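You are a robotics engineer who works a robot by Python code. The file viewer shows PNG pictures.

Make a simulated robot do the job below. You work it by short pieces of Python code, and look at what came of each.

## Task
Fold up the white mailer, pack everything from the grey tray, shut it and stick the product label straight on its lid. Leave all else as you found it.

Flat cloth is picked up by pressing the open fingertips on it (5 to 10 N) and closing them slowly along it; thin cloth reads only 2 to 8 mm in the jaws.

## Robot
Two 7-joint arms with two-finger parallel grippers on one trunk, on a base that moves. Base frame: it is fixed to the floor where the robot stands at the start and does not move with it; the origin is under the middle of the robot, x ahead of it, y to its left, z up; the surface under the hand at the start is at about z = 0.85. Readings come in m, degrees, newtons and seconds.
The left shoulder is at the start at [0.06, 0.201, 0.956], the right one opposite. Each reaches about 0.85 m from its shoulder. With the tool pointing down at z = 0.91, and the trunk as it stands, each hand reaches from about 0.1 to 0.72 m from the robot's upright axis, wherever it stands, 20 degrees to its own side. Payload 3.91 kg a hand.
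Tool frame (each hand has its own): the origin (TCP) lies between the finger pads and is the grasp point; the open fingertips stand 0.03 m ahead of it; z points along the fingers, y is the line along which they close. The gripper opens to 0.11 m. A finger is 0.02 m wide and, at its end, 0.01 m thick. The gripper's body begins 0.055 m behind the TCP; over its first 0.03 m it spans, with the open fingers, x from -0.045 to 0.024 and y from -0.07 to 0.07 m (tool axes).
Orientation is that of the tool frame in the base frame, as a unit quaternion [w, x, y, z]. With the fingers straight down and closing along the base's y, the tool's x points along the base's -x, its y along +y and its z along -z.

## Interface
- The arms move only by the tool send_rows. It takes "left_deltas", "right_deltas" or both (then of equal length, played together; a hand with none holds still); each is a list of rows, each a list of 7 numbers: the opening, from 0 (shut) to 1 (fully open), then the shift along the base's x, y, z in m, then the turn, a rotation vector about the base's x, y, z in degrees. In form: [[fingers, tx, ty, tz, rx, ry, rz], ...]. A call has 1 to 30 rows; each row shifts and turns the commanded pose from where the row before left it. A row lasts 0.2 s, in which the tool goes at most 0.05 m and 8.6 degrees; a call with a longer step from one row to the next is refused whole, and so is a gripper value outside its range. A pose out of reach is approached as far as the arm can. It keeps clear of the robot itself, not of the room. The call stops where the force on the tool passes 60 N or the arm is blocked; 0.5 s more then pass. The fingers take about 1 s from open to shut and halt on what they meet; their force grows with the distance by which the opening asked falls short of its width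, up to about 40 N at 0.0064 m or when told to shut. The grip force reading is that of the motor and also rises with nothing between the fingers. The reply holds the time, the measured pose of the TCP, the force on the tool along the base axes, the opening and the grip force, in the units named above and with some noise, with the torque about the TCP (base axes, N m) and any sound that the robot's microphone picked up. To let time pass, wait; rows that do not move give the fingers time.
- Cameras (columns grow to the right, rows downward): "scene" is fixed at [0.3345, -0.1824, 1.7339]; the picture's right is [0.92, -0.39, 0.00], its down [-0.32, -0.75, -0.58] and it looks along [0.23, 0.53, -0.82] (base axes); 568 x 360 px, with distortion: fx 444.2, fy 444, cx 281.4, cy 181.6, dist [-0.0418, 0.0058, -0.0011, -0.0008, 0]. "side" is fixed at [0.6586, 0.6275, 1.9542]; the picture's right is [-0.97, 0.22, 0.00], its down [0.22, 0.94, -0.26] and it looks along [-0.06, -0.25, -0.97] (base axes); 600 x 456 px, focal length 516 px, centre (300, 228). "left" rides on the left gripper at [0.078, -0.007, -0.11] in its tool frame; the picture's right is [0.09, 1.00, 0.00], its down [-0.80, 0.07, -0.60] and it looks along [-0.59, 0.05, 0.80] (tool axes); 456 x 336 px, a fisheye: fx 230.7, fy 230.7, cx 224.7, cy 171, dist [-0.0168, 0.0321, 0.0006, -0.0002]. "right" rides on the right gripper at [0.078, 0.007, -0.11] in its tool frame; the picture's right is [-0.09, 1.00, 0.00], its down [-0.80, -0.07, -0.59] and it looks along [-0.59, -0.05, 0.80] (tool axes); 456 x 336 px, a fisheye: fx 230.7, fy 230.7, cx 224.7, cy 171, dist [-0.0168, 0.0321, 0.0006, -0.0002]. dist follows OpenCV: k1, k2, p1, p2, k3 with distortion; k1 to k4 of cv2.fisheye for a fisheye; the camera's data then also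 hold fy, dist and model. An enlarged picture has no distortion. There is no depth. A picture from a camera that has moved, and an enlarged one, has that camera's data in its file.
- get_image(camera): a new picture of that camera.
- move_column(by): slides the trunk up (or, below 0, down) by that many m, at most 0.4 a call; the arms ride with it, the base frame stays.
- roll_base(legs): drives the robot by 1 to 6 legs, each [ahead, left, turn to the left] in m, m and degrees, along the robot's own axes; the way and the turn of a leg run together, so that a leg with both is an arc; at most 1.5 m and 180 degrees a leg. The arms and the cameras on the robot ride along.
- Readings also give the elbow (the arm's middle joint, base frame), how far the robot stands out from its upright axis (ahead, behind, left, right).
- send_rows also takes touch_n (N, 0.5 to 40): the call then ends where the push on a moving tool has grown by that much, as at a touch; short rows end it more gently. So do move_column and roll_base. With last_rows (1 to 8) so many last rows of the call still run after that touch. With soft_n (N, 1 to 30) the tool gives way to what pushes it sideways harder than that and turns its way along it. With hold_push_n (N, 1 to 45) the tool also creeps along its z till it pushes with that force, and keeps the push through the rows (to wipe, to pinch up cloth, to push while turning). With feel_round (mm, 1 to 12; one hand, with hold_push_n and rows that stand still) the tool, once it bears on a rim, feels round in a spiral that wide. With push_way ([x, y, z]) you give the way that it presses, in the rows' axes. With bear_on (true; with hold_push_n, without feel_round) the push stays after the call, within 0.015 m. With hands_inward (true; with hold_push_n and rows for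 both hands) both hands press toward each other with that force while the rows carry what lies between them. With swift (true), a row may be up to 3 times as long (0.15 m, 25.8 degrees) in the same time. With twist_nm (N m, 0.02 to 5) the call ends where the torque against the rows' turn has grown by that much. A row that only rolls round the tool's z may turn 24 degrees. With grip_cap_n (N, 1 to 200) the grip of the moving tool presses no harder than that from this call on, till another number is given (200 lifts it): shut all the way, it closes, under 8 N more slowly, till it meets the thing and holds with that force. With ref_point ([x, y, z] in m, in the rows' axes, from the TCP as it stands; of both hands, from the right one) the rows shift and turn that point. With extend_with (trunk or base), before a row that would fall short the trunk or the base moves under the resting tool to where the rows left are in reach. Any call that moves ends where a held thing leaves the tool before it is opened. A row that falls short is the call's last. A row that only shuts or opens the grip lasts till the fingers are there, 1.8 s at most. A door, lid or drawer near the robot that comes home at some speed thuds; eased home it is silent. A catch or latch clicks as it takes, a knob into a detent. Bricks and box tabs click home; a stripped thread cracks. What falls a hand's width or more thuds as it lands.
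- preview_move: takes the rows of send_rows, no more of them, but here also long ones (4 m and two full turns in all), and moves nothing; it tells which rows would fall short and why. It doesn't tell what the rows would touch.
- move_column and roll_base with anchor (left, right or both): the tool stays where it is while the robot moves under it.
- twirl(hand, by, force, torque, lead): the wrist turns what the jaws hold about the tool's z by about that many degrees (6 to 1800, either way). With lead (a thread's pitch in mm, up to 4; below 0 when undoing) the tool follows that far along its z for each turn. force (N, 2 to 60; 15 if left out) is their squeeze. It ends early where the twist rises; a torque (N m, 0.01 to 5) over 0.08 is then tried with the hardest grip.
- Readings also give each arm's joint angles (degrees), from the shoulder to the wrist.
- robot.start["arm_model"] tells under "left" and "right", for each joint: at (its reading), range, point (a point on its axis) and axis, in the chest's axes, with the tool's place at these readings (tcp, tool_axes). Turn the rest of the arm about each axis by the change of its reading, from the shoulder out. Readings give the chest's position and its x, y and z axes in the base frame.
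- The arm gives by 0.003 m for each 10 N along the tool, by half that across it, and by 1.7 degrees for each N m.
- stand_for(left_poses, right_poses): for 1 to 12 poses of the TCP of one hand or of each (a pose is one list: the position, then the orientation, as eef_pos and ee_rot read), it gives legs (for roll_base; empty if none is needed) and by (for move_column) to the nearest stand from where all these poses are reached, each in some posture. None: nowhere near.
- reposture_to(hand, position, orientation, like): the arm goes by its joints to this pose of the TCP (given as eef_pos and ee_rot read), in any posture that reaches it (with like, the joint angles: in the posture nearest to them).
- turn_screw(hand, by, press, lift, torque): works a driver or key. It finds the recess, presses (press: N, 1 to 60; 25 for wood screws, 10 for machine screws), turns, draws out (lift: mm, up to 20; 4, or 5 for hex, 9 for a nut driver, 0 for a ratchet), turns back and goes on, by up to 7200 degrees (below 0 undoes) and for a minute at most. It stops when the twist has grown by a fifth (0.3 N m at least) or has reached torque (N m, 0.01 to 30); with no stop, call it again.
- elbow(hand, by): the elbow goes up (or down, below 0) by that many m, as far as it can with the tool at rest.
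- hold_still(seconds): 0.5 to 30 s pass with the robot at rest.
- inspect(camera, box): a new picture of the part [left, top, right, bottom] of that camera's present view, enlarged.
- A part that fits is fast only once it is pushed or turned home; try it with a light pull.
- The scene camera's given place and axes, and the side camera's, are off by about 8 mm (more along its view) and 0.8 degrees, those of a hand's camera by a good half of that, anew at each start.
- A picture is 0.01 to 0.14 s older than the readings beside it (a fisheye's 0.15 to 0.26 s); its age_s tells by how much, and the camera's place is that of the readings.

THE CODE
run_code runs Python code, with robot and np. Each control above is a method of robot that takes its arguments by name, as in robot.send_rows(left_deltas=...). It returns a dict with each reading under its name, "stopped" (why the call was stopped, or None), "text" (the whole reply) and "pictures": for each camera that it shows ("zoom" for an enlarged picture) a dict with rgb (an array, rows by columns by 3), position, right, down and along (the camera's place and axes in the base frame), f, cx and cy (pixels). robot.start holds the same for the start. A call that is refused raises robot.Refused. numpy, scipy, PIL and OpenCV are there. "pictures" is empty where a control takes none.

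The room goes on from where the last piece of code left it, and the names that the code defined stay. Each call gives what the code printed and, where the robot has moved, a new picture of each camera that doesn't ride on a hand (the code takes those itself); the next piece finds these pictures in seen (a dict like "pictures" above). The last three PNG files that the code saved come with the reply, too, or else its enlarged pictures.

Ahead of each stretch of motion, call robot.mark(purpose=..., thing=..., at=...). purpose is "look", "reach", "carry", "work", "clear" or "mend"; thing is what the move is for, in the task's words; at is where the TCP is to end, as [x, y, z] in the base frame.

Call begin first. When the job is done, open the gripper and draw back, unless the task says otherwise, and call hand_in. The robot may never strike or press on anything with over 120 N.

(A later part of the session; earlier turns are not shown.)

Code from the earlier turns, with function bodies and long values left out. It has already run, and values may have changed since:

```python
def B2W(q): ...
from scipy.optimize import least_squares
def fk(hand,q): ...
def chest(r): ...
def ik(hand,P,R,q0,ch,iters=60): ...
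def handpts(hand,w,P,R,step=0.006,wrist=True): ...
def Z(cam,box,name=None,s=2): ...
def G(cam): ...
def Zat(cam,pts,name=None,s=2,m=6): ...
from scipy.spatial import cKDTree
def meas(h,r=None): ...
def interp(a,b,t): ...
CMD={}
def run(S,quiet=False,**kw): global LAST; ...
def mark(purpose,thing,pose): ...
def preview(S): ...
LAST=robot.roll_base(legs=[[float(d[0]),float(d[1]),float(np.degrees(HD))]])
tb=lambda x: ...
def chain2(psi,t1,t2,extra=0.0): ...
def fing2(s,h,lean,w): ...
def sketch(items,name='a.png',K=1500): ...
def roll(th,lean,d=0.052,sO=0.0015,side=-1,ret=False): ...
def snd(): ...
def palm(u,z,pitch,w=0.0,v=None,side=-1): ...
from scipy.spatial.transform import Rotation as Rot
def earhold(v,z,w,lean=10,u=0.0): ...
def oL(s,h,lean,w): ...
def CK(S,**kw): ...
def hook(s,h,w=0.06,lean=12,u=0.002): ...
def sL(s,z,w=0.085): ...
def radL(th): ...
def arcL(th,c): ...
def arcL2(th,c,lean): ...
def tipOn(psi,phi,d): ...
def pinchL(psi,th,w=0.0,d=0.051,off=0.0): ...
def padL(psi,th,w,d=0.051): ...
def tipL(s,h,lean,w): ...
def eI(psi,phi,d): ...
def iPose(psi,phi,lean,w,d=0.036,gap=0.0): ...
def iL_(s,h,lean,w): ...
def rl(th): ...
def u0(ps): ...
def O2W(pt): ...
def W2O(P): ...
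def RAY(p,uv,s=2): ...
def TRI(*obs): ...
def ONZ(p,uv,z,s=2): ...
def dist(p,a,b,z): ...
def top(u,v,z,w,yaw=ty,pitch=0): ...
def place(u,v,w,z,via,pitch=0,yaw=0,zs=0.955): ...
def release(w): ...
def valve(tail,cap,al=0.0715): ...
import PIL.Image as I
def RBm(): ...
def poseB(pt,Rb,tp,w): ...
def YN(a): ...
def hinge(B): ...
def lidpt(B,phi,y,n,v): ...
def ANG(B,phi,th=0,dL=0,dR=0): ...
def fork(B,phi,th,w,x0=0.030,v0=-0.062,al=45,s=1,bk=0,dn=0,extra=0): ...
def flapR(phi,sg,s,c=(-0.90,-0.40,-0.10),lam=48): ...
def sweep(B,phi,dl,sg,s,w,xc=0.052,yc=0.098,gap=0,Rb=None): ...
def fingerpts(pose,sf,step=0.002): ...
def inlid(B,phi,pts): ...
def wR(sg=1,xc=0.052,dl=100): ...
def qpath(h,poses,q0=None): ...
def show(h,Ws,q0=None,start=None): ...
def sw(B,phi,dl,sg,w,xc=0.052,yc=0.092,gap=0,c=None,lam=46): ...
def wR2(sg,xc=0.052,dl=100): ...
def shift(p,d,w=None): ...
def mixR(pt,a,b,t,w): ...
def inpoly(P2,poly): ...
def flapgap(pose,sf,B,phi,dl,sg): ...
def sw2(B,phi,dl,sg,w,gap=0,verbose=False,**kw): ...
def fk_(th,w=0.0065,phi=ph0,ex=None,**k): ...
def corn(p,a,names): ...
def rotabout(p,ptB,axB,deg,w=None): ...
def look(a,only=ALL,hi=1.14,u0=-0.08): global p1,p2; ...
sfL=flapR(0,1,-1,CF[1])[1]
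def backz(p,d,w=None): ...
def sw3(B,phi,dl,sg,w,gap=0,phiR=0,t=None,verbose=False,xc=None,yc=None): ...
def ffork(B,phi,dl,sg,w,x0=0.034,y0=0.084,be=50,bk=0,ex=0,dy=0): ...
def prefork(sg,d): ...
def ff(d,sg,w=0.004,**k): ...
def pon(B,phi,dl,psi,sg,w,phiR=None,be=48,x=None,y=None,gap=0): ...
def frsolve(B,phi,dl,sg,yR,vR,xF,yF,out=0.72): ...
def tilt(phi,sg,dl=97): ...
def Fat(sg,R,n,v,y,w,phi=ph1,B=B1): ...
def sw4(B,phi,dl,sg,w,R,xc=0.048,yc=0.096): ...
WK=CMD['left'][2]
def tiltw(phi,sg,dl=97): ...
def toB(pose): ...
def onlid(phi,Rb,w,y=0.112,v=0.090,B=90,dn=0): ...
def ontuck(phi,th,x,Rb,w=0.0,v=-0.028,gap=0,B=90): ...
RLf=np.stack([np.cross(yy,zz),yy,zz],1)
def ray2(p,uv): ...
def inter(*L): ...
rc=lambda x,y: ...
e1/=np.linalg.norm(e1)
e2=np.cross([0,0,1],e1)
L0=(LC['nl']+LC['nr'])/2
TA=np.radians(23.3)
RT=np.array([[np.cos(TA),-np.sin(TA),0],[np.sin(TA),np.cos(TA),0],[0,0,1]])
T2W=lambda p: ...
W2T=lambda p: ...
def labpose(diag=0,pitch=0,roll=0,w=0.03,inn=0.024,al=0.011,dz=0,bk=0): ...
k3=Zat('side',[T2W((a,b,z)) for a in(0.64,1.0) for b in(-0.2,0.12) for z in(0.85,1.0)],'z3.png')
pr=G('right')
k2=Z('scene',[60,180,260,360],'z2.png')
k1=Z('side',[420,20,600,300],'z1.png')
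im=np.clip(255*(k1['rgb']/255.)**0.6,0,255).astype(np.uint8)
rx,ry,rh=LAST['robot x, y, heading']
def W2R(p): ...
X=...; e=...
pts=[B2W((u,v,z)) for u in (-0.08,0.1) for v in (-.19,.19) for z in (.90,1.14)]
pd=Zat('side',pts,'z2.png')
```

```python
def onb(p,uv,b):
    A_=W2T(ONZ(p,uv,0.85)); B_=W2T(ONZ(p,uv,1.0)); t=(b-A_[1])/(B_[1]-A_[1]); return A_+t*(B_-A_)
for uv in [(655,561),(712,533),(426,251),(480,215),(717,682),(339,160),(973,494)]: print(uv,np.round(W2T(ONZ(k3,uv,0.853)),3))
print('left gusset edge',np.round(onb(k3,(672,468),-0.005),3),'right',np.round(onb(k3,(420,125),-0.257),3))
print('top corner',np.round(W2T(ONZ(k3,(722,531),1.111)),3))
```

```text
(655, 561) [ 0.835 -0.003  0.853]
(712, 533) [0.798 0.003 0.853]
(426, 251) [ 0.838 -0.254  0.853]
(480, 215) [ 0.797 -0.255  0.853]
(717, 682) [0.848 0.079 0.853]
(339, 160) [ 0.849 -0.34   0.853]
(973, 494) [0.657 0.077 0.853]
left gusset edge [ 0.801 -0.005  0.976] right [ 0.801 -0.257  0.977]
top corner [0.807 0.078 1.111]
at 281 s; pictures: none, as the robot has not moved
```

```python
ch0=chest(LAST); print([np.shape(x) for x in ch0])
def chT(a,b,hd,dz=0):
    t=TA+np.radians(hd); R=np.array([[np.cos(t),-np.sin(t),0],[np.sin(t),np.cos(t),0],[0,0,1]])
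    P=T2W((a,b,0.9573+dz)); return (P,R) if np.shape(ch0[0])==(3,) else (R,P)
print(chT(0.1,0.271,0.5),ch0)
def grid(o,u,v,s=0.006,tri=False):
    nu=max(2,int(np.linalg.norm(u)/s)+1); nv=max(2,int(np.linalg.norm(v)/s)+1); U,V_=np.meshgrid(np.linspace(0,1,nu),np.linspace(0,1,nv)); k=(U+V_<=1.0001) if tri else np.ones_like(U,bool)
    return np.array(o)+U[k][:,None]*np.array(u)+V_[k][:,None]*np.array(v)
OB={'sheet':grid((0.657,0.079,0.85),(0.153,0,0.262),(0,-0.42,0))@RT.T,'foot':grid((0.657,0.079,0.854),(0.192,0,0),(0,-0.42,0))@RT.T,
 'gusset':np.concatenate([grid((0.657,b,0.853),(0.18,0,0),(0.121,0,0.203),0.004,True) for b in(-0.001,-0.007)])@RT.T}
zz=np.array([0,0,1.]); D0=L0+0.032*e1-0.057*e2
OB['disp']=np.concatenate([grid(D0,0.11*e1,0.114*e2,0.004),grid(D0,0.114*e2,-0.075*zz,0.004),grid(D0+0.114*e2,0.11*e1,-0.075*zz,0.004),grid(L0+0.0238*e1-0.05*e2-0.001*zz,0.008*e1,0.1*e2,0.002),grid(L0+0.0238*e1-0.05*e2-0.007*zz,0.008*e1,0.1*e2,0.002)])
def boxob():
    o=B2W((-0.081,-0.125,0.932)); U=RBm()[:,0]*0.162; V_=RBm()[:,1]*0.25; Zv=-0.08*zz
    return np.concatenate([grid(o,U,V_,0.004),grid(o,U,Zv,0.004),grid(o,V_,Zv,0.004),grid(o+U,V_,Zv,0.004),grid(o+V_,U,Zv,0.004)])
OB['box']=boxob(); TR={k:cKDTree(v) for k,v in OB.items()}
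def clear(h,pose,J):
    hp=handpts(h,pose[2],pose[0],pose[1],0.006,False); out={}
    seg=lambda a,b,n=14:a+np.linspace(0,1,n)[:,None]*(b-a)
    parts={'hand':(hp,0),'wrist':(seg(J[5],pose[0]-0.165*pose[1][:,2],4),0.05),'fore':(seg(J[3],J[5]),0.045),'elbow':(J[3][None],0.062),'upper':(seg(J[1],J[3]),0.052)}
    for pn,(pts,r) in parts.items():
        for k,t in TR.items():
            d=t.query(pts)[0].min()-r
            if d<0.04: out[pn+'-'+k]=round(float(d),3)
        T_=pts@RT; m=T_[:,0]>0.327-r
        if m.any():
            d=T_[m,2].min()-r-0.85
            if d<0.04: out[pn+'-table']=round(float(d),3)
        d=min(1.125-T_[:,0].max(),0.705-T_[:,1].max())-r
        if d<0.04: out[pn+'-wall']=round(float(d),3)
    return out
def labpose(diag=0,pitch=0,roll=0,w=0.03,inn=0.020,al=0.010,dz=0,bk=0,far=True):
    a=np.radians(diag); p=np.radians(pitch)
    h=-e2*np.cos(a)+e1*np.sin(a); z=h*np.cos(p)-zz*np.sin(p)
    x=(e1*np.cos(a)+e2*np.sin(a))*(1 if far else -1); y=np.cross(z,x); R=np.stack([x,y,z],1)@Rot.from_rotvec([0,0,np.radians(roll)]).as_matrix()
    tip=L0+al*e1+(0.0381-inn)*e2+dz*zz-bk*z
    return (tip-0.03*z,R,w)
for (ba,bb,hd) in ((0.107,0.085,-25),(0.107,0.13,-25),(0.107,0.05,-25)):
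    ch=chT(ba,bb,hd)
    for dg,pt in ((8,0),(12,0),(12,8),(16,5),(20,5)):
        for q0 in ([-20,60,0,40,80,50,160],[-20,60,0,40,80,50,-160]):
            p=labpose(dg,pt); res=ik('left',p[0],p[1],np.array(q0,float),ch,300)
            if res[1]<0.002 and res[2]<0.5: print(bb,dg,pt,np.round(res[0]).astype(int),np.round(W2T(res[3][3]),2),clear('left',p,res[3]))
```

```text
[(3,), (3, 3)]
(array([-0.0153,  0.2885,  0.9573]), array([[ 0.915 , -0.4035,  0.    ],
       [ 0.4035,  0.915 ,  0.    ],
       [ 0.    ,  0.    ,  1.    ]])) (array([-0.0144,  0.2879,  0.9573]), array([[ 0.9141, -0.4055,  0.0008],
       [ 0.4055,  0.9141, -0.0002],
       [-0.0007,  0.0005,  1.    ]]))
0.085 8 0 [ 10  76  -4  27  87  52 159] [0.57 0.18 1.01] {'hand-foot': 0.025, 'hand-gusset': 0.023, 'hand-disp': 0.009, 'hand-table': 0.022, 'wrist-foot': 0.023, 'wrist-gusset': 0.027, 'wrist-table': 0.025, 'fore-sheet': 0.007, 'fore-foot': 0.028, 'fore-box': 0.03, 'fore-table': 0.03, 'elbow-box': 0.02, 'upper-box': 0.004}
0.085 8 0 [  24   94  110   27  -46   43 -171] [0.58 0.22 0.89] {'hand-foot': 0.025, 'hand-gusset': 0.023, 'hand-disp': 0.009, 'hand-table': 0.022, 'wrist-foot': 0.023, 'wrist-gusset': 0.027, 'wrist-table': 0.025, 'fore-sheet': 0.032, 'fore-foot': 0.027, 'fore-box': -0.041, 'fore-table': -0.003, 'elbow-box': -0.058, 'elbow-table': -0.02, 'upper-box': -0.048, 'upper-table': -0.01}
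0.085 12 0 [ 10  72  -2  35  92  47 151] [0.57 0.19 1.04] {'hand-foot': 0.02, 'hand-gusset': 0.012, 'hand-disp': 0.009, 'hand-table': 0.022, 'wrist-foot': 0.021, 'wrist-gusset': 0.015, 'wrist-table': 0.025, 'fore-sheet': -0.0, 'fore-foot': 0.027, 'fore-table': 0.03, 'upper-box': 0.014}
0.085 12 8 [  7  70  -8  35  84  44 163] [0.56 0.18 1.05] {'hand-foot': 0.04, 'hand-gusset': 0.018, 'hand-disp': 0.009, 'hand-table': 0.037, 'wrist-gusset': 0.02, 'fore-sheet': -0.009, 'upper-box': 0.023}
0.085 12 8 [  24   79   65   35   -5   31 -171] [0.58 0.25 0.97] {'hand-foot': 0.04, 'hand-gusset': 0.018, 'hand-disp': 0.009, 'hand-table': 0.037, 'wrist-gusset': 0.02, 'fore-sheet': 0.02, 'fore-box': -0.006, 'elbow-box': -0.023, 'upper-box': -0.019}
0.085 16 5 [  7  68  -4  42  93  40 151] [0.56 0.18 1.06] {'hand-foot': 0.031, 'hand-gusset': 0.004, 'hand-disp': 0.009, 'hand-table': 0.031, 'wrist-foot': 0.038, 'wrist-gusset': 0.006, 'fore-sheet': -0.014, 'fore-gusset': 0.032, 'upper-box': 0.027}
0.085 16 5 [  28   81   71   42  -10   22 -171] [0.58 0.27 0.95] {'hand-foot': 0.031, 'hand-gusset': 0.004, 'hand-disp': 0.009, 'hand-table': 0.031, 'wrist-foot': 0.038, 'wrist-gusset': 0.006, 'fore-sheet': 0.018, 'fore-gusset': 0.032, 'fore-box': -0.023, 'elbow-box': -0.04, 'upper-box': -0.031}
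0.085 20 5 [  7  66  -2  47  99  35 143] [0.56 0.19 1.07] {'hand-foot': 0.03, 'hand-gusset': 0.001, 'hand-disp': 0.009, 'hand-table': 0.031, 'wrist-sheet': 0.038, 'wrist-foot': 0.038, 'wrist-gusset': -0.007, 'fore-sheet': -0.021, 'fore-gusset': 0.022, 'upper-box': 0.032}
0.13 8 0 [  7  83  -6  15  85  49 166] [0.57 0.19 0.98] {'hand-foot': 0.025, 'hand-gusset': 0.023, 'hand-disp': 0.009, 'hand-table': 0.022, 'wrist-foot': 0.023, 'wrist-gusset': 0.027, 'wrist-table': 0.025, 'fore-sheet': 0.013, 'fore-foot': 0.028, 'fore-box': 0.002, 'fore-table': 0.03, 'elbow-box': -0.012, 'upper-box': -0.013}
0.13 12 0 [  6  78  -3  27  90  43 156] [0.57 0.2  1.01] {'hand-foot': 0.02, 'hand-gusset': 0.012, 'hand-disp': 0.009, 'hand-table': 0.022, 'wrist-foot': 0.021, 'wrist-gusset': 0.015, 'wrist-table': 0.025, 'fore-sheet': 0.006, 'fore-foot': 0.027, 'fore-box': 0.027, 'fore-table': 0.03, 'elbow-box': 0.019, 'upper-box': 0.003}
0.13 12 0 [  19   94  104   27  -41   33 -171] [0.57 0.24 0.9 ] {'hand-foot': 0.02, 'hand-gusset': 0.012, 'hand-disp': 0.009, 'hand-table': 0.022, 'wrist-foot': 0.021, 'wrist-gusset': 0.015, 'wrist-table': 0.025, 'fore-sheet': 0.03, 'fore-foot': 0.026, 'fore-box': -0.041, 'fore-table': 0.004, 'elbow-box': -0.058, 'elbow-table': -0.013, 'upper-box': -0.048, 'upper-table': -0.003}
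0.13 12 8 [  4  76 -10  26  82  42 169] [0.56 0.19 1.03] {'hand-foot': 0.04, 'hand-gusset': 0.018, 'hand-disp': 0.009, 'hand-table': 0.037, 'wrist-gusset': 0.02, 'fore-sheet': -0.004, 'elbow-box': 0.036, 'upper-box': 0.012}
0.13 12 8 [  17   82   62   26   -3   32 -171] [0.58 0.25 0.97] {'hand-foot': 0.04, 'hand-gusset': 0.018, 'hand-disp': 0.009, 'hand-table': 0.037, 'wrist-gusset': 0.02, 'fore-sheet': 0.019, 'fore-box': -0.007, 'elbow-box': -0.024, 'upper-box': -0.02}
0.13 16 5 [  4  73  -5  34  91  36 156] [0.56 0.2  1.04] {'hand-foot': 0.031, 'hand-gusset': 0.004, 'hand-disp': 0.009, 'hand-table': 0.031, 'wrist-foot': 0.038, 'wrist-gusset': 0.006, 'fore-sheet': -0.009, 'fore-gusset': 0.032, 'upper-box': 0.018}
0.13 16 5 [  20   84   70   34  -10   22 -171] [0.58 0.27 0.95] {'hand-foot': 0.031, 'hand-gusset': 0.004, 'hand-disp': 0.009, 'hand-table': 0.031, 'wrist-foot': 0.038, 'wrist-gusset': 0.006, 'fore-sheet': 0.019, 'fore-gusset': 0.032, 'fore-box': -0.023, 'elbow-box': -0.04, 'upper-box': -0.031}
0.13 20 5 [  3  71  -2  40  97  31 147] [0.56 0.2  1.06] {'hand-foot': 0.03, 'hand-gusset': 0.001, 'hand-disp': 0.009, 'hand-table': 0.031, 'wrist-sheet': 0.038, 'wrist-foot': 0.038, 'wrist-gusset': -0.007, 'fore-sheet': -0.016, 'fore-gusset': 0.022, 'upper-box': 0.024}
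0.05 8 0 [ 13  73  -4  32  88  54 156] [0.57 0.17 1.03] {'hand-foot': 0.025, 'hand-gusset': 0.023, 'hand-disp': 0.009, 'hand-table': 0.022, 'wrist-foot': 0.023, 'wrist-gusset': 0.027, 'wrist-table': 0.025, 'fore-sheet': 0.001, 'fore-foot': 0.028, 'fore-table': 0.03, 'elbow-box': 0.034, 'upper-box': 0.011}
0.05 8 0 [  29   92  103   32  -39   43 -171] [0.58 0.22 0.89] {'hand-foot': 0.025, 'hand-gusset': 0.023, 'hand-disp': 0.009, 'hand-table': 0.022, 'wrist-foot': 0.023, 'wrist-gusset': 0.027, 'wrist-table': 0.025, 'fore-sheet': 0.033, 'fore-foot': 0.027, 'fore-box': -0.041, 'fore-table': -0.003, 'elbow-box': -0.058, 'elbow-table': -0.02, 'upper-box': -0.048, 'upper-table': -0.01}
0.05 12 0 [ 13  69  -3  40  93  50 149] [0.57 0.17 1.05] {'hand-foot': 0.02, 'hand-gusset': 0.012, 'hand-disp': 0.009, 'hand-table': 0.022, 'wrist-foot': 0.021, 'wrist-gusset': 0.015, 'wrist-table': 0.025, 'fore-sheet': -0.006, 'fore-foot': 0.027, 'fore-table': 0.03, 'upper-box': 0.019}
0.05 12 8 [ 10  67  -8  40  85  47 160] [0.56 0.16 1.07] {'hand-foot': 0.04, 'hand-gusset': 0.018, 'hand-disp': 0.009, 'hand-table': 0.037, 'wrist-gusset': 0.02, 'fore-sheet': -0.014, 'upper-box': 0.029}
0.05 12 8 [  30   78   67   40   -6   32 -171] [0.58 0.25 0.97] {'hand-foot': 0.04, 'hand-gusset': 0.018, 'hand-disp': 0.009, 'hand-table': 0.037, 'wrist-gusset': 0.02, 'fore-sheet': 0.019, 'fore-box': -0.007, 'elbow-box': -0.024, 'upper-box': -0.02}
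0.05 16 5 [ 10  65  -5  46  93  43 149] [0.56 0.17 1.07] {'hand-foot': 0.031, 'hand-gusset': 0.004, 'hand-disp': 0.009, 'hand-table': 0.031, 'wrist-foot': 0.038, 'wrist-gusset': 0.006, 'fore-sheet': -0.019, 'fore-gusset': 0.033, 'upper-box': 0.032}
0.05 20 5 [ 10  63  -3  51  99  38 142] [0.56 0.17 1.08] {'hand-foot': 0.03, 'hand-gusset': 0.001, 'hand-disp': 0.009, 'hand-table': 0.031, 'wrist-sheet': 0.038, 'wrist-foot': 0.038, 'wrist-gusset': -0.007, 'fore-sheet': -0.026, 'fore-gusset': 0.022, 'upper-box': 0.038}
at 281 s; pictures: none, as the robot has not moved
```

```python
crr=CMD['right']
phs=[70.5,73,77,81,85,88,90,91]
SL=[onlid(p,RLf,WK,y=0.116+0.004*(p-70)/21,v=0.088) for p in phs]
ds=[0.004,0.012,0.022,0.030,0.034,0.035,0.035,0.035]
SR=[shift(crr,np.array([-0.65,-0.45,0.62])*d) for d in ds]
S={'left':SL,'right':SR}
print(CK(S,ang=lambda i:ANG(90,phs[i],90+(90-phs[i])*0.6,88,88),skip=('lid',)))
print(tb(SL[-1]),fingerpts(SL[-1],sfL)[:,2].min()); print(preview(S))
```

```text
8 rows {'left -ikerr': (-0.0001, 4), 'left jmargin': (31.1733, (0, 6)), 'left wall': (0.0794, 5), 'left stand': (0.3245, 7), 'left table': (0.0778, 7), 'right -ikerr': (-0.0001, 4), 'right jmargin': (7.7439, (1, 4)), 'right wall': (0.5101, 0), 'right stand': (0.2775, 0), 'right table': (0.0891, 0), 'right F': (0.0097, 0), 'right tuck': (0.0023, 0), 'hand-hand': (0.1092, 7), 'arm-arm': (0.2724, 7), 'left oL': (0.0093, 7), 'left tL': (0.0112, 7), 'left F': (0.0111, 7)}
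{'left': array([ -1,  19,  38, 108, -22,  76,  91]), 'right': array([-27, -23, -23, 144,  39,  35,   8])}
[-0.0612  0.1133  0.9315] 0.9323425413388123
preview: every row is in reach
None
at 281 s; pictures: scene, side
```

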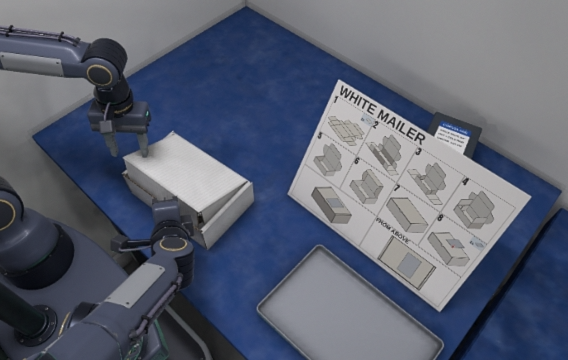

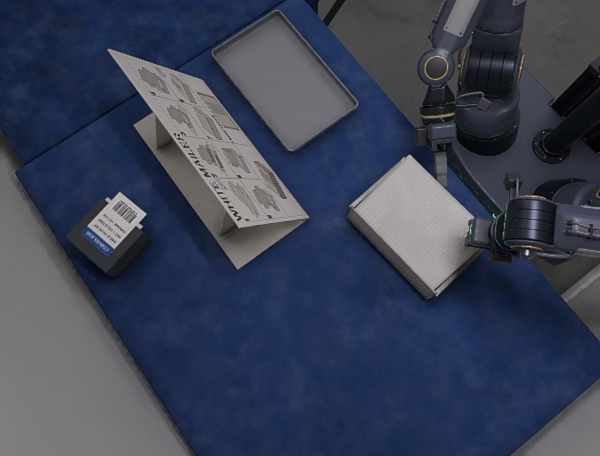

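```python
mark('work','mailer lid',SL[-1])
r=run(S); snd()
a1=ANG(90,90,90,88,88); look(a1,hi=0.96,only=['lid','oL','oR','F'])
pr=G('right'); I.fromarray(pr['rgb']).resize((912,672),I.LANCZOS).save('r0.png')
```

```text
t 283.0 stopped: None | left joints allow a turn about the tool's z of: [300.0, -90.0] | right joints allow a turn about the tool's z of: [180.0, -290.0]
left tipB [-0.0606  0.1144  0.9329] F [1.3 1.9 3.3] T [-0.04 -0.14  0.08] w 0.0546 gf 0.0 err mm [0.4 1.1 1.5] 0.5deg elb [-0.208  0.36   1.258] q [ -1  18  37 108 -22  76  91]
right tipB [-0.1028 -0.0429  0.971 ] F [ 0.3 -0.4  0.1] T [0.02 0.01 0.01] w 0.0002 gf 31.0 err mm [1.5 0.9 2.8] 0.2deg elb [-0.483 -0.298  1.225] q [-26 -24 -22 144  39  35   8]
at 283 s; pictures: scene, side, z1.png, z2.png, r0.png
```

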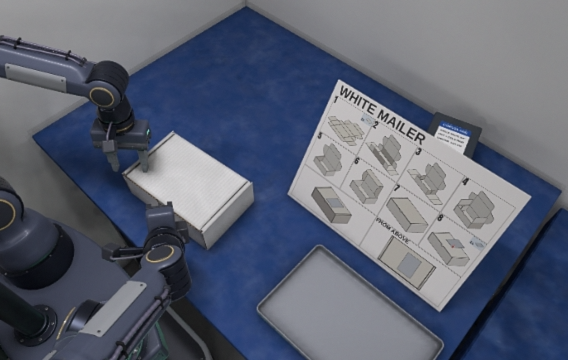

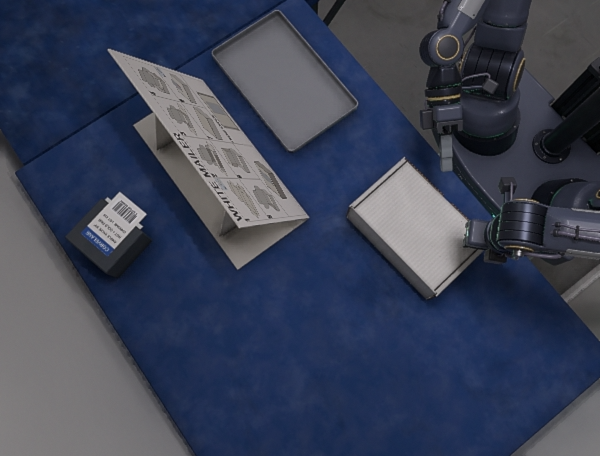

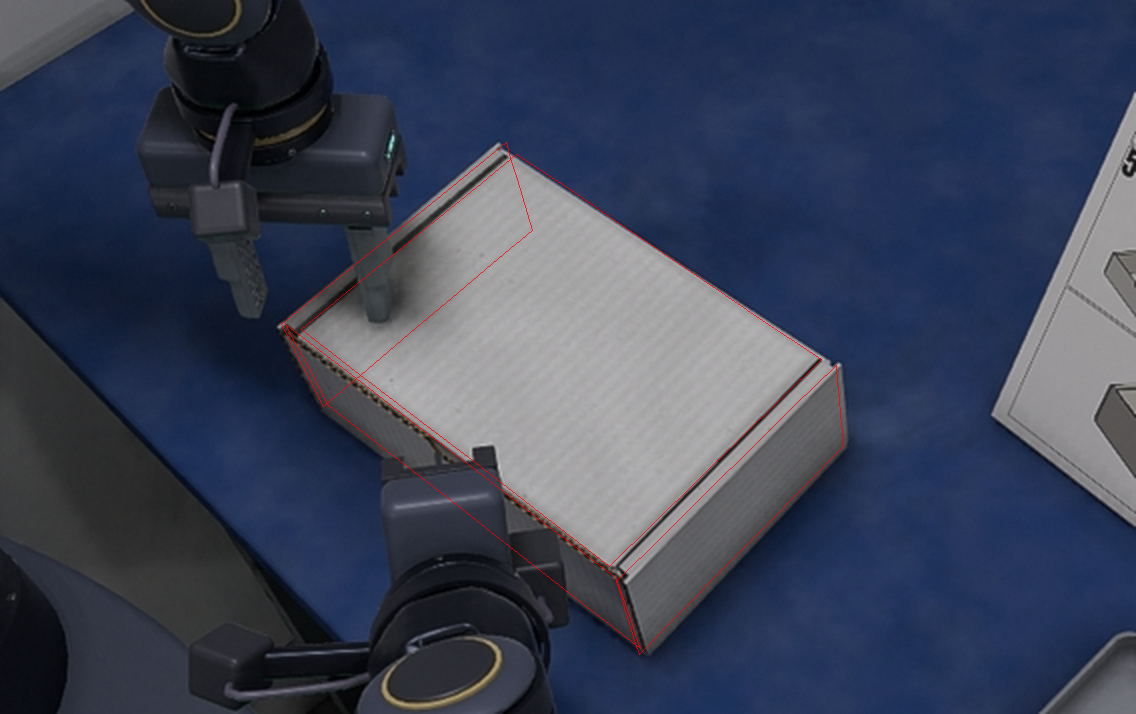

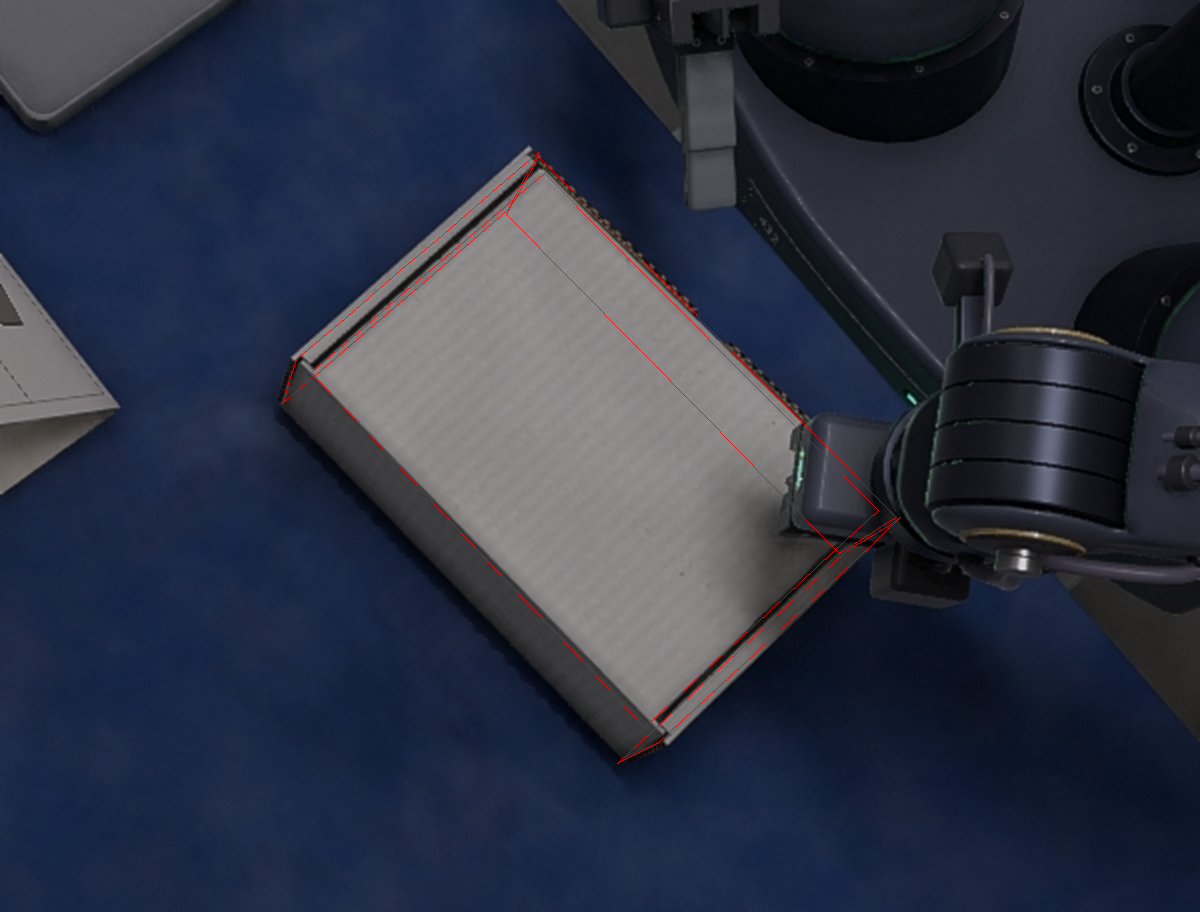

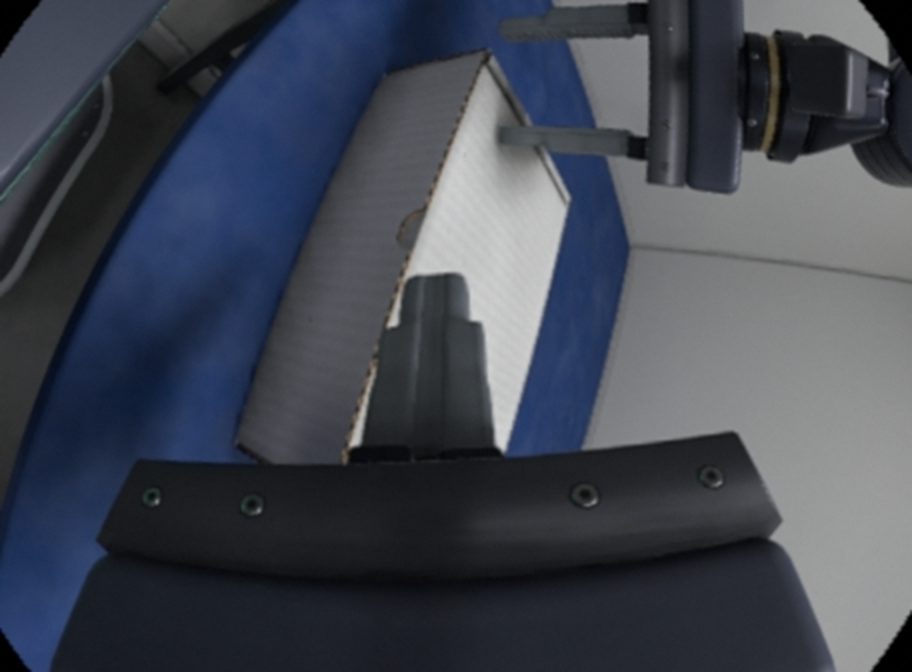

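```python
def swivel(J):
    S_,E_,W_=J[1],J[3],J[5]; ax=(W_-S_)/np.linalg.norm(W_-S_); d=E_-S_; d-=ax*(d@ax); up_=zz-ax*ax[2]; up_/=np.linalg.norm(up_); lf=np.cross(up_,ax)
    return np.degrees(np.arctan2(d@lf,d@up_))
def iksw(h,p,ch,sw_,q0):
    def f(q):
        r_=fkW(h,q,ch); return np.r_[1000*(r_[0]-p[0]),300*Rot.from_matrix(r_[1]@p[1].T).as_rotvec(),0.3*(swivel(r_[2])-sw_)]
    s=least_squares(f,np.array(q0,float)); return s.x,np.abs(s.fun).max()
o=fk('left',np.array(LAST['left_joint angles'],float)); print([np.shape(x) for x in o])
def fkW(h,q,ch):
    o=fk(h,q); return ch[0]+ch[1]@o[0],ch[1]@o[1],o[2]@ch[1].T+ch[0]
o=fkW('left',np.array(LAST['left_joint angles'],float),ch0); print(o[0],meas('left')[0])
for (ba,bb,hd,dz) in ((0.125,0.135,-40,0.15),(0.125,0.10,-40,0.15),(0.14,0.14,-30,0.15),(0.12,0.14,-50,0.15)):
    ch=chT(ba,bb,hd,dz); print('base',ba,bb,hd,'shoulder',np.round(W2T(ch[0]+ch[1]@[0.059,0.2,0]),3),'deck corner',np.round(W2T(ch[0]+ch[1]@[0.16,0.21,0]),3))
    for dg,pt in ((6,2),(10,2)):
        for s_ in (30,55,80):
            p=labpose(dg,pt); q,e=iksw('left',p,ch,s_,[0,80,20,40,60,45,150]); J=fkW('left',q,ch)[2]
            print(' ',dg,s_,np.round(q).astype(int),round(e,1),np.round(W2T(J[3]),2),{k:v for k,v in clear('left',p,J).items() if not k.endswith(('table','foot','disp'))})
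```

```text
[(3,), (3, 3), (7, 3), (7, 3)]
[0.2564 0.4907 0.9626] [0.2573 0.4928 0.9627]
base 0.125 0.135 -40 shoulder [0.299 0.25  1.107] deck corner [0.383 0.193 1.107]
  6 30 [ 32  79  12  39  85  50 136] 0.0 [0.63 0.21 1.11] {'hand-gusset': 0.029, 'wrist-gusset': 0.034, 'fore-sheet': 0.021}
  6 55 [ 39  83  37  39  59  42 140] 0.0 [0.64 0.25 1.08] {'hand-gusset': 0.029, 'wrist-gusset': 0.034, 'fore-sheet': 0.036}
  6 80 [ 45  89  61  39  27  36 150] 0.0 [0.63 0.27 1.03] {'hand-gusset': 0.029, 'wrist-gusset': 0.034}
  10 30 [ 32  77  12  45  93  47 129] 0.0 [0.64 0.21 1.12] {'hand-gusset': 0.018, 'wrist-gusset': 0.022, 'fore-sheet': 0.014}
  10 55 [ 40  81  37  45  68  37 131] 0.0 [0.64 0.26 1.08] {'hand-gusset': 0.018, 'wrist-gusset': 0.022, 'fore-sheet': 0.029}
  10 80 [ 46  88  60  45  35  30 142] 0.0 [0.63 0.28 1.04] {'hand-gusset': 0.018, 'wrist-gusset': 0.022, 'fore-sheet': 0.038}
base 0.125 0.1 -40 shoulder [0.299 0.215 1.107] deck corner [0.383 0.158 1.107]
  6 30 [ 36  77  12  43  83  53 135] 0.0 [0.64 0.2  1.11] {'hand-gusset': 0.029, 'wrist-gusset': 0.034, 'fore-sheet': 0.017}
  6 55 [ 44  80  37  43  57  44 139] 0.0 [0.64 0.24 1.08] {'hand-gusset': 0.029, 'wrist-gusset': 0.034, 'fore-sheet': 0.033}
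  6 80 [ 49  87  62  43  26  37 150] 0.0 [0.63 0.26 1.04] {'hand-gusset': 0.029, 'wrist-gusset': 0.034}
  10 30 [ 36  75  12  49  91  49 128] 0.0 [0.64 0.21 1.13] {'hand-gusset': 0.018, 'wrist-gusset': 0.022, 'fore-sheet': 0.01}
  10 55 [ 45  79  37  49  66  39 131] 0.0 [0.63 0.25 1.09] {'hand-gusset': 0.018, 'wrist-gusset': 0.022, 'fore-sheet': 0.027}
  10 80 [ 51  86  61  49  33  31 143] 0.0 [0.62 0.27 1.04] {'hand-gusset': 0.018, 'wrist-gusset': 0.022, 'fore-sheet': 0.036}
base 0.14 0.14 -30 shoulder [0.291 0.284 1.107] deck corner [0.384 0.242 1.107]
  6 30 [ 19  88  10  29  82  49 142] 0.0 [0.62 0.22 1.08] {'hand-gusset': 0.029, 'wrist-gusset': 0.034, 'fore-sheet': 0.022}
  6 55 [ 24  90  34  29  56  43 146] 0.0 [0.62 0.24 1.06] {'hand-gusset': 0.029, 'wrist-gusset': 0.034, 'fore-sheet': 0.033}
  6 80 [ 28  94  58  29  26  38 153] 0.0 [0.62 0.26 1.03] {'hand-gusset': 0.029, 'wrist-gusset': 0.034}
  10 30 [ 18  85  10  36  91  45 134] 0.0 [0.62 0.22 1.1 ] {'hand-gusset': 0.018, 'wrist-gusset': 0.022, 'fore-sheet': 0.016}
  10 55 [ 25  88  34  36  65  37 136] 0.0 [0.63 0.25 1.07] {'hand-gusset': 0.018, 'wrist-gusset': 0.022, 'fore-sheet': 0.028}
  10 80 [ 30  93  58  36  34  31 145] 0.0 [0.62 0.27 1.03] {'hand-gusset': 0.018, 'wrist-gusset': 0.022, 'fore-sheet': 0.036}
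base 0.12 0.14 -50 shoulder [0.311 0.223 1.107] deck corner [0.384 0.152 1.107]
  6 30 [ 45  73  15  47  86  52 131] 0.0 [0.65 0.21 1.12] {'hand-gusset': 0.029, 'wrist-gusset': 0.034, 'fore-sheet': 0.021}
  6 55 [ 54  77  40  47  61  42 135] 0.0 [0.65 0.25 1.09] {'hand-gusset': 0.029, 'wrist-gusset': 0.034, 'fore-sheet': 0.038}
  6 80 [ 60  85  64  47  29  34 147] 0.0 [0.64 0.28 1.04] {'hand-gusset': 0.029, 'wrist-gusset': 0.034}
  10 30 [ 45  71  15  53  94  49 124] 0.0 [0.65 0.21 1.14] {'hand-gusset': 0.018, 'wrist-gusset': 0.022, 'fore-sheet': 0.014}
  10 55 [ 55  76  40  53  70  38 126] 0.0 [0.65 0.26 1.1 ] {'hand-gusset': 0.018, 'wrist-gusset': 0.022, 'fore-sheet': 0.031}
  10 80 [ 61  84  64  53  37  28 139] 0.0 [0.64 0.29 1.04] {'hand-gusset': 0.018, 'wrist-gusset': 0.022}
at 283 s; pictures: none, as the robot has not moved
```

```python
BT=(0.125,0.125,-40,0.15); chL=chT(*BT); DG,PTc=7,2
qs=np.array(LAST['left_joint angles'],float)
def sim(h,poses,q0,ch,verbose=True):
    q=np.array(q0,float); worst={}
    for i,p in enumerate(poses):
        res=ik(h,p[0],p[1],q,ch); q=res[0]; J=fkW(h,q,ch)[2]; c=clear(h,p,J)
        for k,v in c.items():
            if k not in worst or v<worst[k][0]: worst[k]=(v,i)
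        if verbose: print(i,np.round(W2T(p[0]+0.03*p[1][:,2]),3),np.round(q).astype(int),round(float(res[1]),4),'sw',round(swivel(J)))
    print(worst); return q
def tipT(p): return np.round(W2T(p[0]+0.03*p[1][:,2]),3)
G0=labpose(DG,PTc)
def atT(t,R,w): return (T2W(t)-0.03*R[:,2],R,w)
Vp=atT((0.90,0.14,0.985),G0[1],0.036)
for s_ in (50,):
    qV,e=iksw('left',Vp,chL,s_,[50,70,30,70,60,70,140]); print(np.round(qV),e)
    for t in np.linspace(0,1,11):
        q=qs+(qV-qs)*t; P_,R_,J=fkW('left',q,chL); p=(P_,R_,0.05); print(round(t,1),tipT(p),np.round(W2T(J[3]),2),clear('left',p,J))
    W=[atT((0.925,0.03,0.935),G0[1],0.036),labpose(DG,PTc,bk=0.05,w=0.036),labpose(DG,PTc,w=0.03)]
    D=[interp(a,b,t) for a,b in zip([Vp]+W[:-1],W) for t in (0.33,0.66,1)]
    sim('left',D,qV,chL)
```

```text
[ 76.  62.  44.  68.  50.  56. 141.] 4.440892098500626e-13
0.0 [ 0.423 -0.027  1.083] [0.45 0.26 1.41] {}
0.1 [ 0.433 -0.046  1.075] [0.47 0.25 1.4 ] {}
0.2 [ 0.452 -0.066  1.071] [0.5  0.25 1.38] {}
0.3 [ 0.483 -0.084  1.069] [0.53 0.26 1.36] {}
0.4 [ 0.525 -0.096  1.068] [0.55 0.27 1.33] {}
0.5 [ 0.58  -0.099  1.065] [0.57 0.29 1.31] {}
0.6 [ 0.643 -0.089  1.059] [0.58 0.32 1.28] {'hand-sheet': 0.03, 'hand-gusset': 0.038, 'wrist-sheet': 0.018, 'fore-sheet': 0.023}
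0.7 [ 0.712 -0.062  1.049] [0.59 0.35 1.25] {'hand-sheet': 0.001, 'hand-gusset': 0.002, 'wrist-sheet': -0.007, 'fore-sheet': 0.029}
0.8 [ 0.782 -0.015  1.033] [0.59 0.38 1.22] {'hand-sheet': 0.001, 'hand-gusset': 0.002}
0.9 [0.847 0.053 1.012] [0.58 0.41 1.19] {}
1.0 [0.9   0.14  0.985] [0.56 0.44 1.16] {}
0 [0.908 0.104 0.968] [ 72  65  44  66  50  52 140] 0.0 sw 52
1 [0.917 0.067 0.952] [ 68  69  44  63  51  49 138] 0.0 sw 55
2 [0.925 0.03  0.935] [ 63  73  44  60  51  47 137] 0.0 sw 57
3 [ 0.926 -0.007  0.932] [ 60  74  45  58  52  44 136] 0.0 sw 59
4 [ 0.928 -0.043  0.93 ] [ 56  77  46  57  52  41 135] 0.0 sw 61
5 [ 0.929 -0.081  0.927] [ 51  79  46  54  53  38 135] 0.0 sw 63
6 [ 0.935 -0.096  0.927] [ 49  80  46  50  53  38 136] 0.0 sw 63
7 [ 0.941 -0.112  0.926] [ 46  82  45  46  52  39 138] 0.0 sw 63
8 [ 0.948 -0.128  0.925] [ 43  83  44  42  52  39 140] 0.0 sw 62
{'hand-table': (0.026, 8), 'hand-foot': (0.025, 5), 'wrist-table': (0.032, 8), 'hand-gusset': (0.024, 7), 'hand-disp': (0.009, 8), 'wrist-foot': (0.031, 6), 'fore-table': (0.039, 7), 'wrist-gusset': (0.031, 8), 'fore-sheet': (0.038, 8), 'fore-foot': (0.037, 8)}
at 283 s; pictures: none, as the robot has not moved
```

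```python
def jpath(h,qa,qm,qb,ch,w0,w1,n=120):
    out=[]
    for t in np.linspace(0,1,n):
        q=(1-t)**2*qa+2*t*(1-t)*qm+t*t*qb; P_,R_,J=fkW(h,q,ch); out.append((P_,R_,w0+(w1-w0)*t))
    return out
def rowsfrom(D,v=0.04,wd=8.0):
    c=[0]
    for a,b in zip(D[:-1],D[1:]):
        c.append(c[-1]+max(np.linalg.norm(b[0]-a[0])/v,np.degrees(Rot.from_matrix(b[1]@a[1].T).magnitude())/wd))
    c=np.array(c); T=c[-1]; n=int(np.ceil(T+1))
    st=np.r_[0.5,np.ones(n-2),0.5]; s=np.cumsum(st)/st.sum()*T; out=[]
    for x in s:
        i=min(len(D)-2,np.searchsorted(c,x,'right')-1); out.append(interp(D[i],D[i+1],min(1,(x-c[i])/max(1e-9,c[i+1]-c[i]))))
    return out
Vp=atT((0.91,0.075,0.975),G0[1],0.036)
qV,e=iksw('left',Vp,chL,52,[50,70,30,70,60,70,140]); print(np.round(qV))
for qm in ([75,25,44,112,20,66,120],[85,25,44,112,25,60,120],[95,28,44,110,30,60,125]):
    D=jpath('left',qs,np.array(qm,float),qV,chL,0.055,0.036); Rw=rowsfrom(D); print(qm,len(Rw)); qe=sim('left',Rw,qs,chL,verbose=False); print(np.round(qe),round(swivel(fkW('left',qe,chL)[2])))
    print([tipT(p).tolist() for p in Rw[::3]])
    print('min dist sheet',min(TR['sheet'].query(handpts('left',p[2],p[0],p[1]))[0].min() for p in Rw))
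```

```text
[ 69.  64.  43.  67.  54.  50. 138.]
[75, 25, 44, 112, 20, 66, 120] 26
{'hand-sheet': (0.0, 19), 'hand-gusset': (0.016, 19)}
[ 57.  58.  18.  67.  77.  62. 131.] 29
[[0.427, -0.024, 1.079], [0.445, -0.008, 1.059], [0.466, -0.003, 1.047], [0.499, -0.006, 1.041], [0.549, -0.01, 1.039], [0.617, -0.008, 1.037], [0.703, 0.006, 1.031], [0.798, 0.033, 1.017], [0.895, 0.069, 0.983]]
min dist sheet 0.00042966463713987093
[85, 25, 44, 112, 25, 60, 120] 26
{'hand-sheet': (0.001, 19), 'hand-gusset': (0.034, 18)}
[ 57.  58.  18.  67.  77.  62. 131.] 29
[[0.427, -0.024, 1.079], [0.448, -0.01, 1.058], [0.473, -0.004, 1.045], [0.508, -0.002, 1.037], [0.558, -0.0, 1.032], [0.624, 0.008, 1.029], [0.705, 0.027, 1.023], [0.798, 0.054, 1.011], [0.894, 0.075, 0.983]]
min dist sheet 0.0013181724513132104
[95, 28, 44, 110, 30, 60, 125] 26
{'hand-sheet': (0.001, 19)}
[ 56.  58.  17.  67.  77.  62. 131.] 28
[[0.427, -0.024, 1.079], [0.449, -0.01, 1.058], [0.475, -0.002, 1.044], [0.509, 0.003, 1.034], [0.557, 0.01, 1.028], [0.62, 0.023, 1.023], [0.698, 0.047, 1.016], [0.789, 0.076, 1.006], [0.893, 0.083, 0.982]]
min dist sheet 0.0013172493447668767
at 283 s; pictures: none, as the robot has not moved
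```

```python
from scipy.interpolate import CubicSpline
def route(D,tips,ts):
    cs=CubicSpline(ts,np.array(tips),bc_type='natural'); n=len(D)
    return [atT(cs(i/(n-1)),p[1],p[2]) for i,p in enumerate(D)]
def leftout(q0,ch):
    Vp=atT((0.915,0.085,0.975),G0[1],0.036)
    qV,e=iksw('left',Vp,ch,52,[50,70,30,70,60,70,140])
    D=jpath('left',q0,np.array([70,28,44,108,28,62,122.]),qV,ch,0.055,0.036)
    return rowsfrom(route(D,[W2T(D[0][0]+0.03*D[0][1][:,2]),(0.52,0.075,1.065),(0.68,0.165,1.03),(0.84,0.16,0.995),(0.915,0.085,0.975)],[0,0.3,0.6,0.85,1]))
Rw=leftout(qs,chL); print(len(Rw)); qe=sim('left',Rw,qs,chL,verbose=True)
print('min dist sheet',min(TR['sheet'].query(handpts('left',p[2],p[0],p[1]))[0].min() for p in Rw))
qr=np.array(LAST['right_joint angles'],float); P_,R_,J=fkW('right',qr,chL); print('right',tipT((P_,R_,0)),np.round(W2T(J[3]),2))
```

```text
26
0 [ 0.427 -0.022  1.082] [  1  17  37 108 -20  76  91] 0.0 sw 32
1 [ 0.436 -0.012  1.081] [  5  16  35 108 -15  76  91] 0.0 sw 32
2 [ 0.445 -0.001  1.079] [  9  15  33 108 -11  76  90] 0.0 sw 31
3 [0.454 0.01  1.078] [ 13  14  31 108  -7  76  89] 0.0 sw 31
4 [0.464 0.021 1.076] [ 17  13  29 108  -3  77  89] 0.0 sw 30
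5 [0.474 0.032 1.074] [ 21  13  27 108   0  77  88] 0.0 sw 29
6 [0.485 0.043 1.072] [ 24  13  24 108   4  78  88] 0.0 sw 28
7 [0.497 0.055 1.07 ] [ 28  13  22 107   7  79  87] 0.0 sw 27
8 [0.51  0.067 1.067] [ 32  13  20 107  10  80  87] 0.0 sw 26
9 [0.525 0.079 1.064] [ 35  14  17 106  13  81  87] 0.0 sw 24
10 [0.541 0.091 1.061] [ 39  15  15 104  16  83  87] 0.0 sw 23
11 [0.558 0.104 1.057] [ 42  17  12 102  19  84  87] 0.0 sw 21
12 [0.577 0.117 1.053] [ 45  19  10 100  23  86  88] 0.0 sw 20
13 [0.597 0.129 1.048] [48 22  8 97 26 88 90] 0.0 sw 18
14 [0.62  0.141 1.043] [51 25  7 94 30 89 92] 0.0 sw 17
15 [0.644 0.152 1.038] [53 28  5 90 34 91 95] 0.0 sw 16
16 [0.669 0.162 1.032] [56 31  4 86 38 92 99] 0.0 sw 14
17 [0.697 0.17  1.026] [ 57  35   4  82  42  93 103] 0.0 sw 14
18 [0.727 0.176 1.02 ] [ 59  39   3  78  47  93 107] 0.0 sw 13
19 [0.757 0.179 1.014] [ 60  42   3  74  52  93 113] 0.0 sw 13
20 [0.789 0.178 1.007] [ 60  46   4  70  57  91 118] 0.0 sw 13
21 [0.82 0.17 1.  ] [ 60  49   4  68  62  88 123] 0.0 sw 14
22 [0.849 0.154 0.993] [ 59  51   5  66  67  83 127] 0.0 sw 15
23 [0.877 0.129 0.985] [ 57  54   7  66  73  76 130] 0.0 sw 18
24 [0.903 0.1   0.978] [ 54  56   9  66  79  70 132] 0.0 sw 20
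25 [0.915 0.085 0.975] [ 53  58  10  65  81  66 132] 0.0 sw 22
{}
min dist sheet 0.0923686556625206
right [ 0.296 -0.129  1.12 ] [-0.16 -0.11  1.38]
at 283 s; pictures: none, as the robot has not moved
```

```python
import inspect as _ins
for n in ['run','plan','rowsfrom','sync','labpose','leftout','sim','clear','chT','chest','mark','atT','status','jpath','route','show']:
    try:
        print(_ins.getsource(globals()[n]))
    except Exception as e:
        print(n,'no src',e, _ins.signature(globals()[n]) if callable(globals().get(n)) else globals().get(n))
s=G('scene'); d=G('side')
```

```text
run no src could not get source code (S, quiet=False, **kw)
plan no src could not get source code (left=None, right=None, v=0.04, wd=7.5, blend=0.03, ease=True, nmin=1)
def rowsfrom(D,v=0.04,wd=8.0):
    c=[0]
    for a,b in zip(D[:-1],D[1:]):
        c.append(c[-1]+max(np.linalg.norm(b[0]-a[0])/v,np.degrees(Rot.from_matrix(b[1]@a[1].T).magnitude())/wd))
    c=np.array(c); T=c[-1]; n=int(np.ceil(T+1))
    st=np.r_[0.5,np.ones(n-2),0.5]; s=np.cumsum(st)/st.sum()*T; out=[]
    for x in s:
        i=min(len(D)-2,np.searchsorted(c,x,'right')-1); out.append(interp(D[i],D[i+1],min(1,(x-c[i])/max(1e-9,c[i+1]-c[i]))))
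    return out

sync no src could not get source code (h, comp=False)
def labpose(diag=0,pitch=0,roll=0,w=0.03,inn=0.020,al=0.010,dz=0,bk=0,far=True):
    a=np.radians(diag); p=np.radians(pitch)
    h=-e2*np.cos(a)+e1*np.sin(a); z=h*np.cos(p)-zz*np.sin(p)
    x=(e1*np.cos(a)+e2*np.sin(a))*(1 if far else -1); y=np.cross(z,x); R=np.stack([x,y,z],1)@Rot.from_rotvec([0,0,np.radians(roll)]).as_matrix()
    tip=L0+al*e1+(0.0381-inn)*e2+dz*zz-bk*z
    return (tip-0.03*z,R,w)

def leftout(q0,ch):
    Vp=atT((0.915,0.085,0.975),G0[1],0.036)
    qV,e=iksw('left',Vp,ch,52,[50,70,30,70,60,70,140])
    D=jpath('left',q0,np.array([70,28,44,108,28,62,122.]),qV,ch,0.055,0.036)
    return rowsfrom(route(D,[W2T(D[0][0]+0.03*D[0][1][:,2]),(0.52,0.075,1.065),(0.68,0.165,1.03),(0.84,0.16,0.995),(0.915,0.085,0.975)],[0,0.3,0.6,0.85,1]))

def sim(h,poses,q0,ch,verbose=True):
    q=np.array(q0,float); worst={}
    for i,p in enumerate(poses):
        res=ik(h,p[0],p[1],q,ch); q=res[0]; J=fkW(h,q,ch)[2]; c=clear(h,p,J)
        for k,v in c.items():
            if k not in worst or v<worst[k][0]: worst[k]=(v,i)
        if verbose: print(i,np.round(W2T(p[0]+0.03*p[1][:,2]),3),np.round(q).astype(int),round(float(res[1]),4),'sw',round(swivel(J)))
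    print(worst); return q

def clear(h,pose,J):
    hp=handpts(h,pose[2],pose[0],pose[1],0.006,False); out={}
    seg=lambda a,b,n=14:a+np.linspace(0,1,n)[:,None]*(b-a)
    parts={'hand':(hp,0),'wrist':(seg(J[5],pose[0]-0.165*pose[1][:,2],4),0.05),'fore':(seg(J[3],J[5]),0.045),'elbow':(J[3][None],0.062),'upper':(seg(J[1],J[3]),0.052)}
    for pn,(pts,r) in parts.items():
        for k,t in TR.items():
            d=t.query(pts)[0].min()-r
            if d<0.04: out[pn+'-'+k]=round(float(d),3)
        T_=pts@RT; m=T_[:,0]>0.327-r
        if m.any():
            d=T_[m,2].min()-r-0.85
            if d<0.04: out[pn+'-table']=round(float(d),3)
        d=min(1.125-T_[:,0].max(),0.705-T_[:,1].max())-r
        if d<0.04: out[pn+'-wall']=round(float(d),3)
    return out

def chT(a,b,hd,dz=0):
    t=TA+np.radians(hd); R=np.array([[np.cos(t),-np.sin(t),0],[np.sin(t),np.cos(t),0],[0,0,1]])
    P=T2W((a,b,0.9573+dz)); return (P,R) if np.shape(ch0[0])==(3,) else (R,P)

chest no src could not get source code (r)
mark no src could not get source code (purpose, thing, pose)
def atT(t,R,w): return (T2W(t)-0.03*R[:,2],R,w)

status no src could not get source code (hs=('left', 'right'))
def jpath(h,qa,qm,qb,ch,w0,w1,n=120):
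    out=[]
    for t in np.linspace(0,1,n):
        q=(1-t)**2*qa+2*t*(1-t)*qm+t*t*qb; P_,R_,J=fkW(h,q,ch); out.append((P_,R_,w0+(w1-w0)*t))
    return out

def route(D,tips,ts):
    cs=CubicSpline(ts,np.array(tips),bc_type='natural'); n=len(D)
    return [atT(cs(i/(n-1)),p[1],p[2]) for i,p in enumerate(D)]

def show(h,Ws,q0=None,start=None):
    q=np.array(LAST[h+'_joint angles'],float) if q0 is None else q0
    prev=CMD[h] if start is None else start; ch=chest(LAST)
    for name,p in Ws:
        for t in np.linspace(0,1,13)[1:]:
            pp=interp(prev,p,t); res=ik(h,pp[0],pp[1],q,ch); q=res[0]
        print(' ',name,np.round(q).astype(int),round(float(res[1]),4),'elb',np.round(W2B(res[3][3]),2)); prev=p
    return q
at 283 s; pictures: none, as the robot has not moved
```

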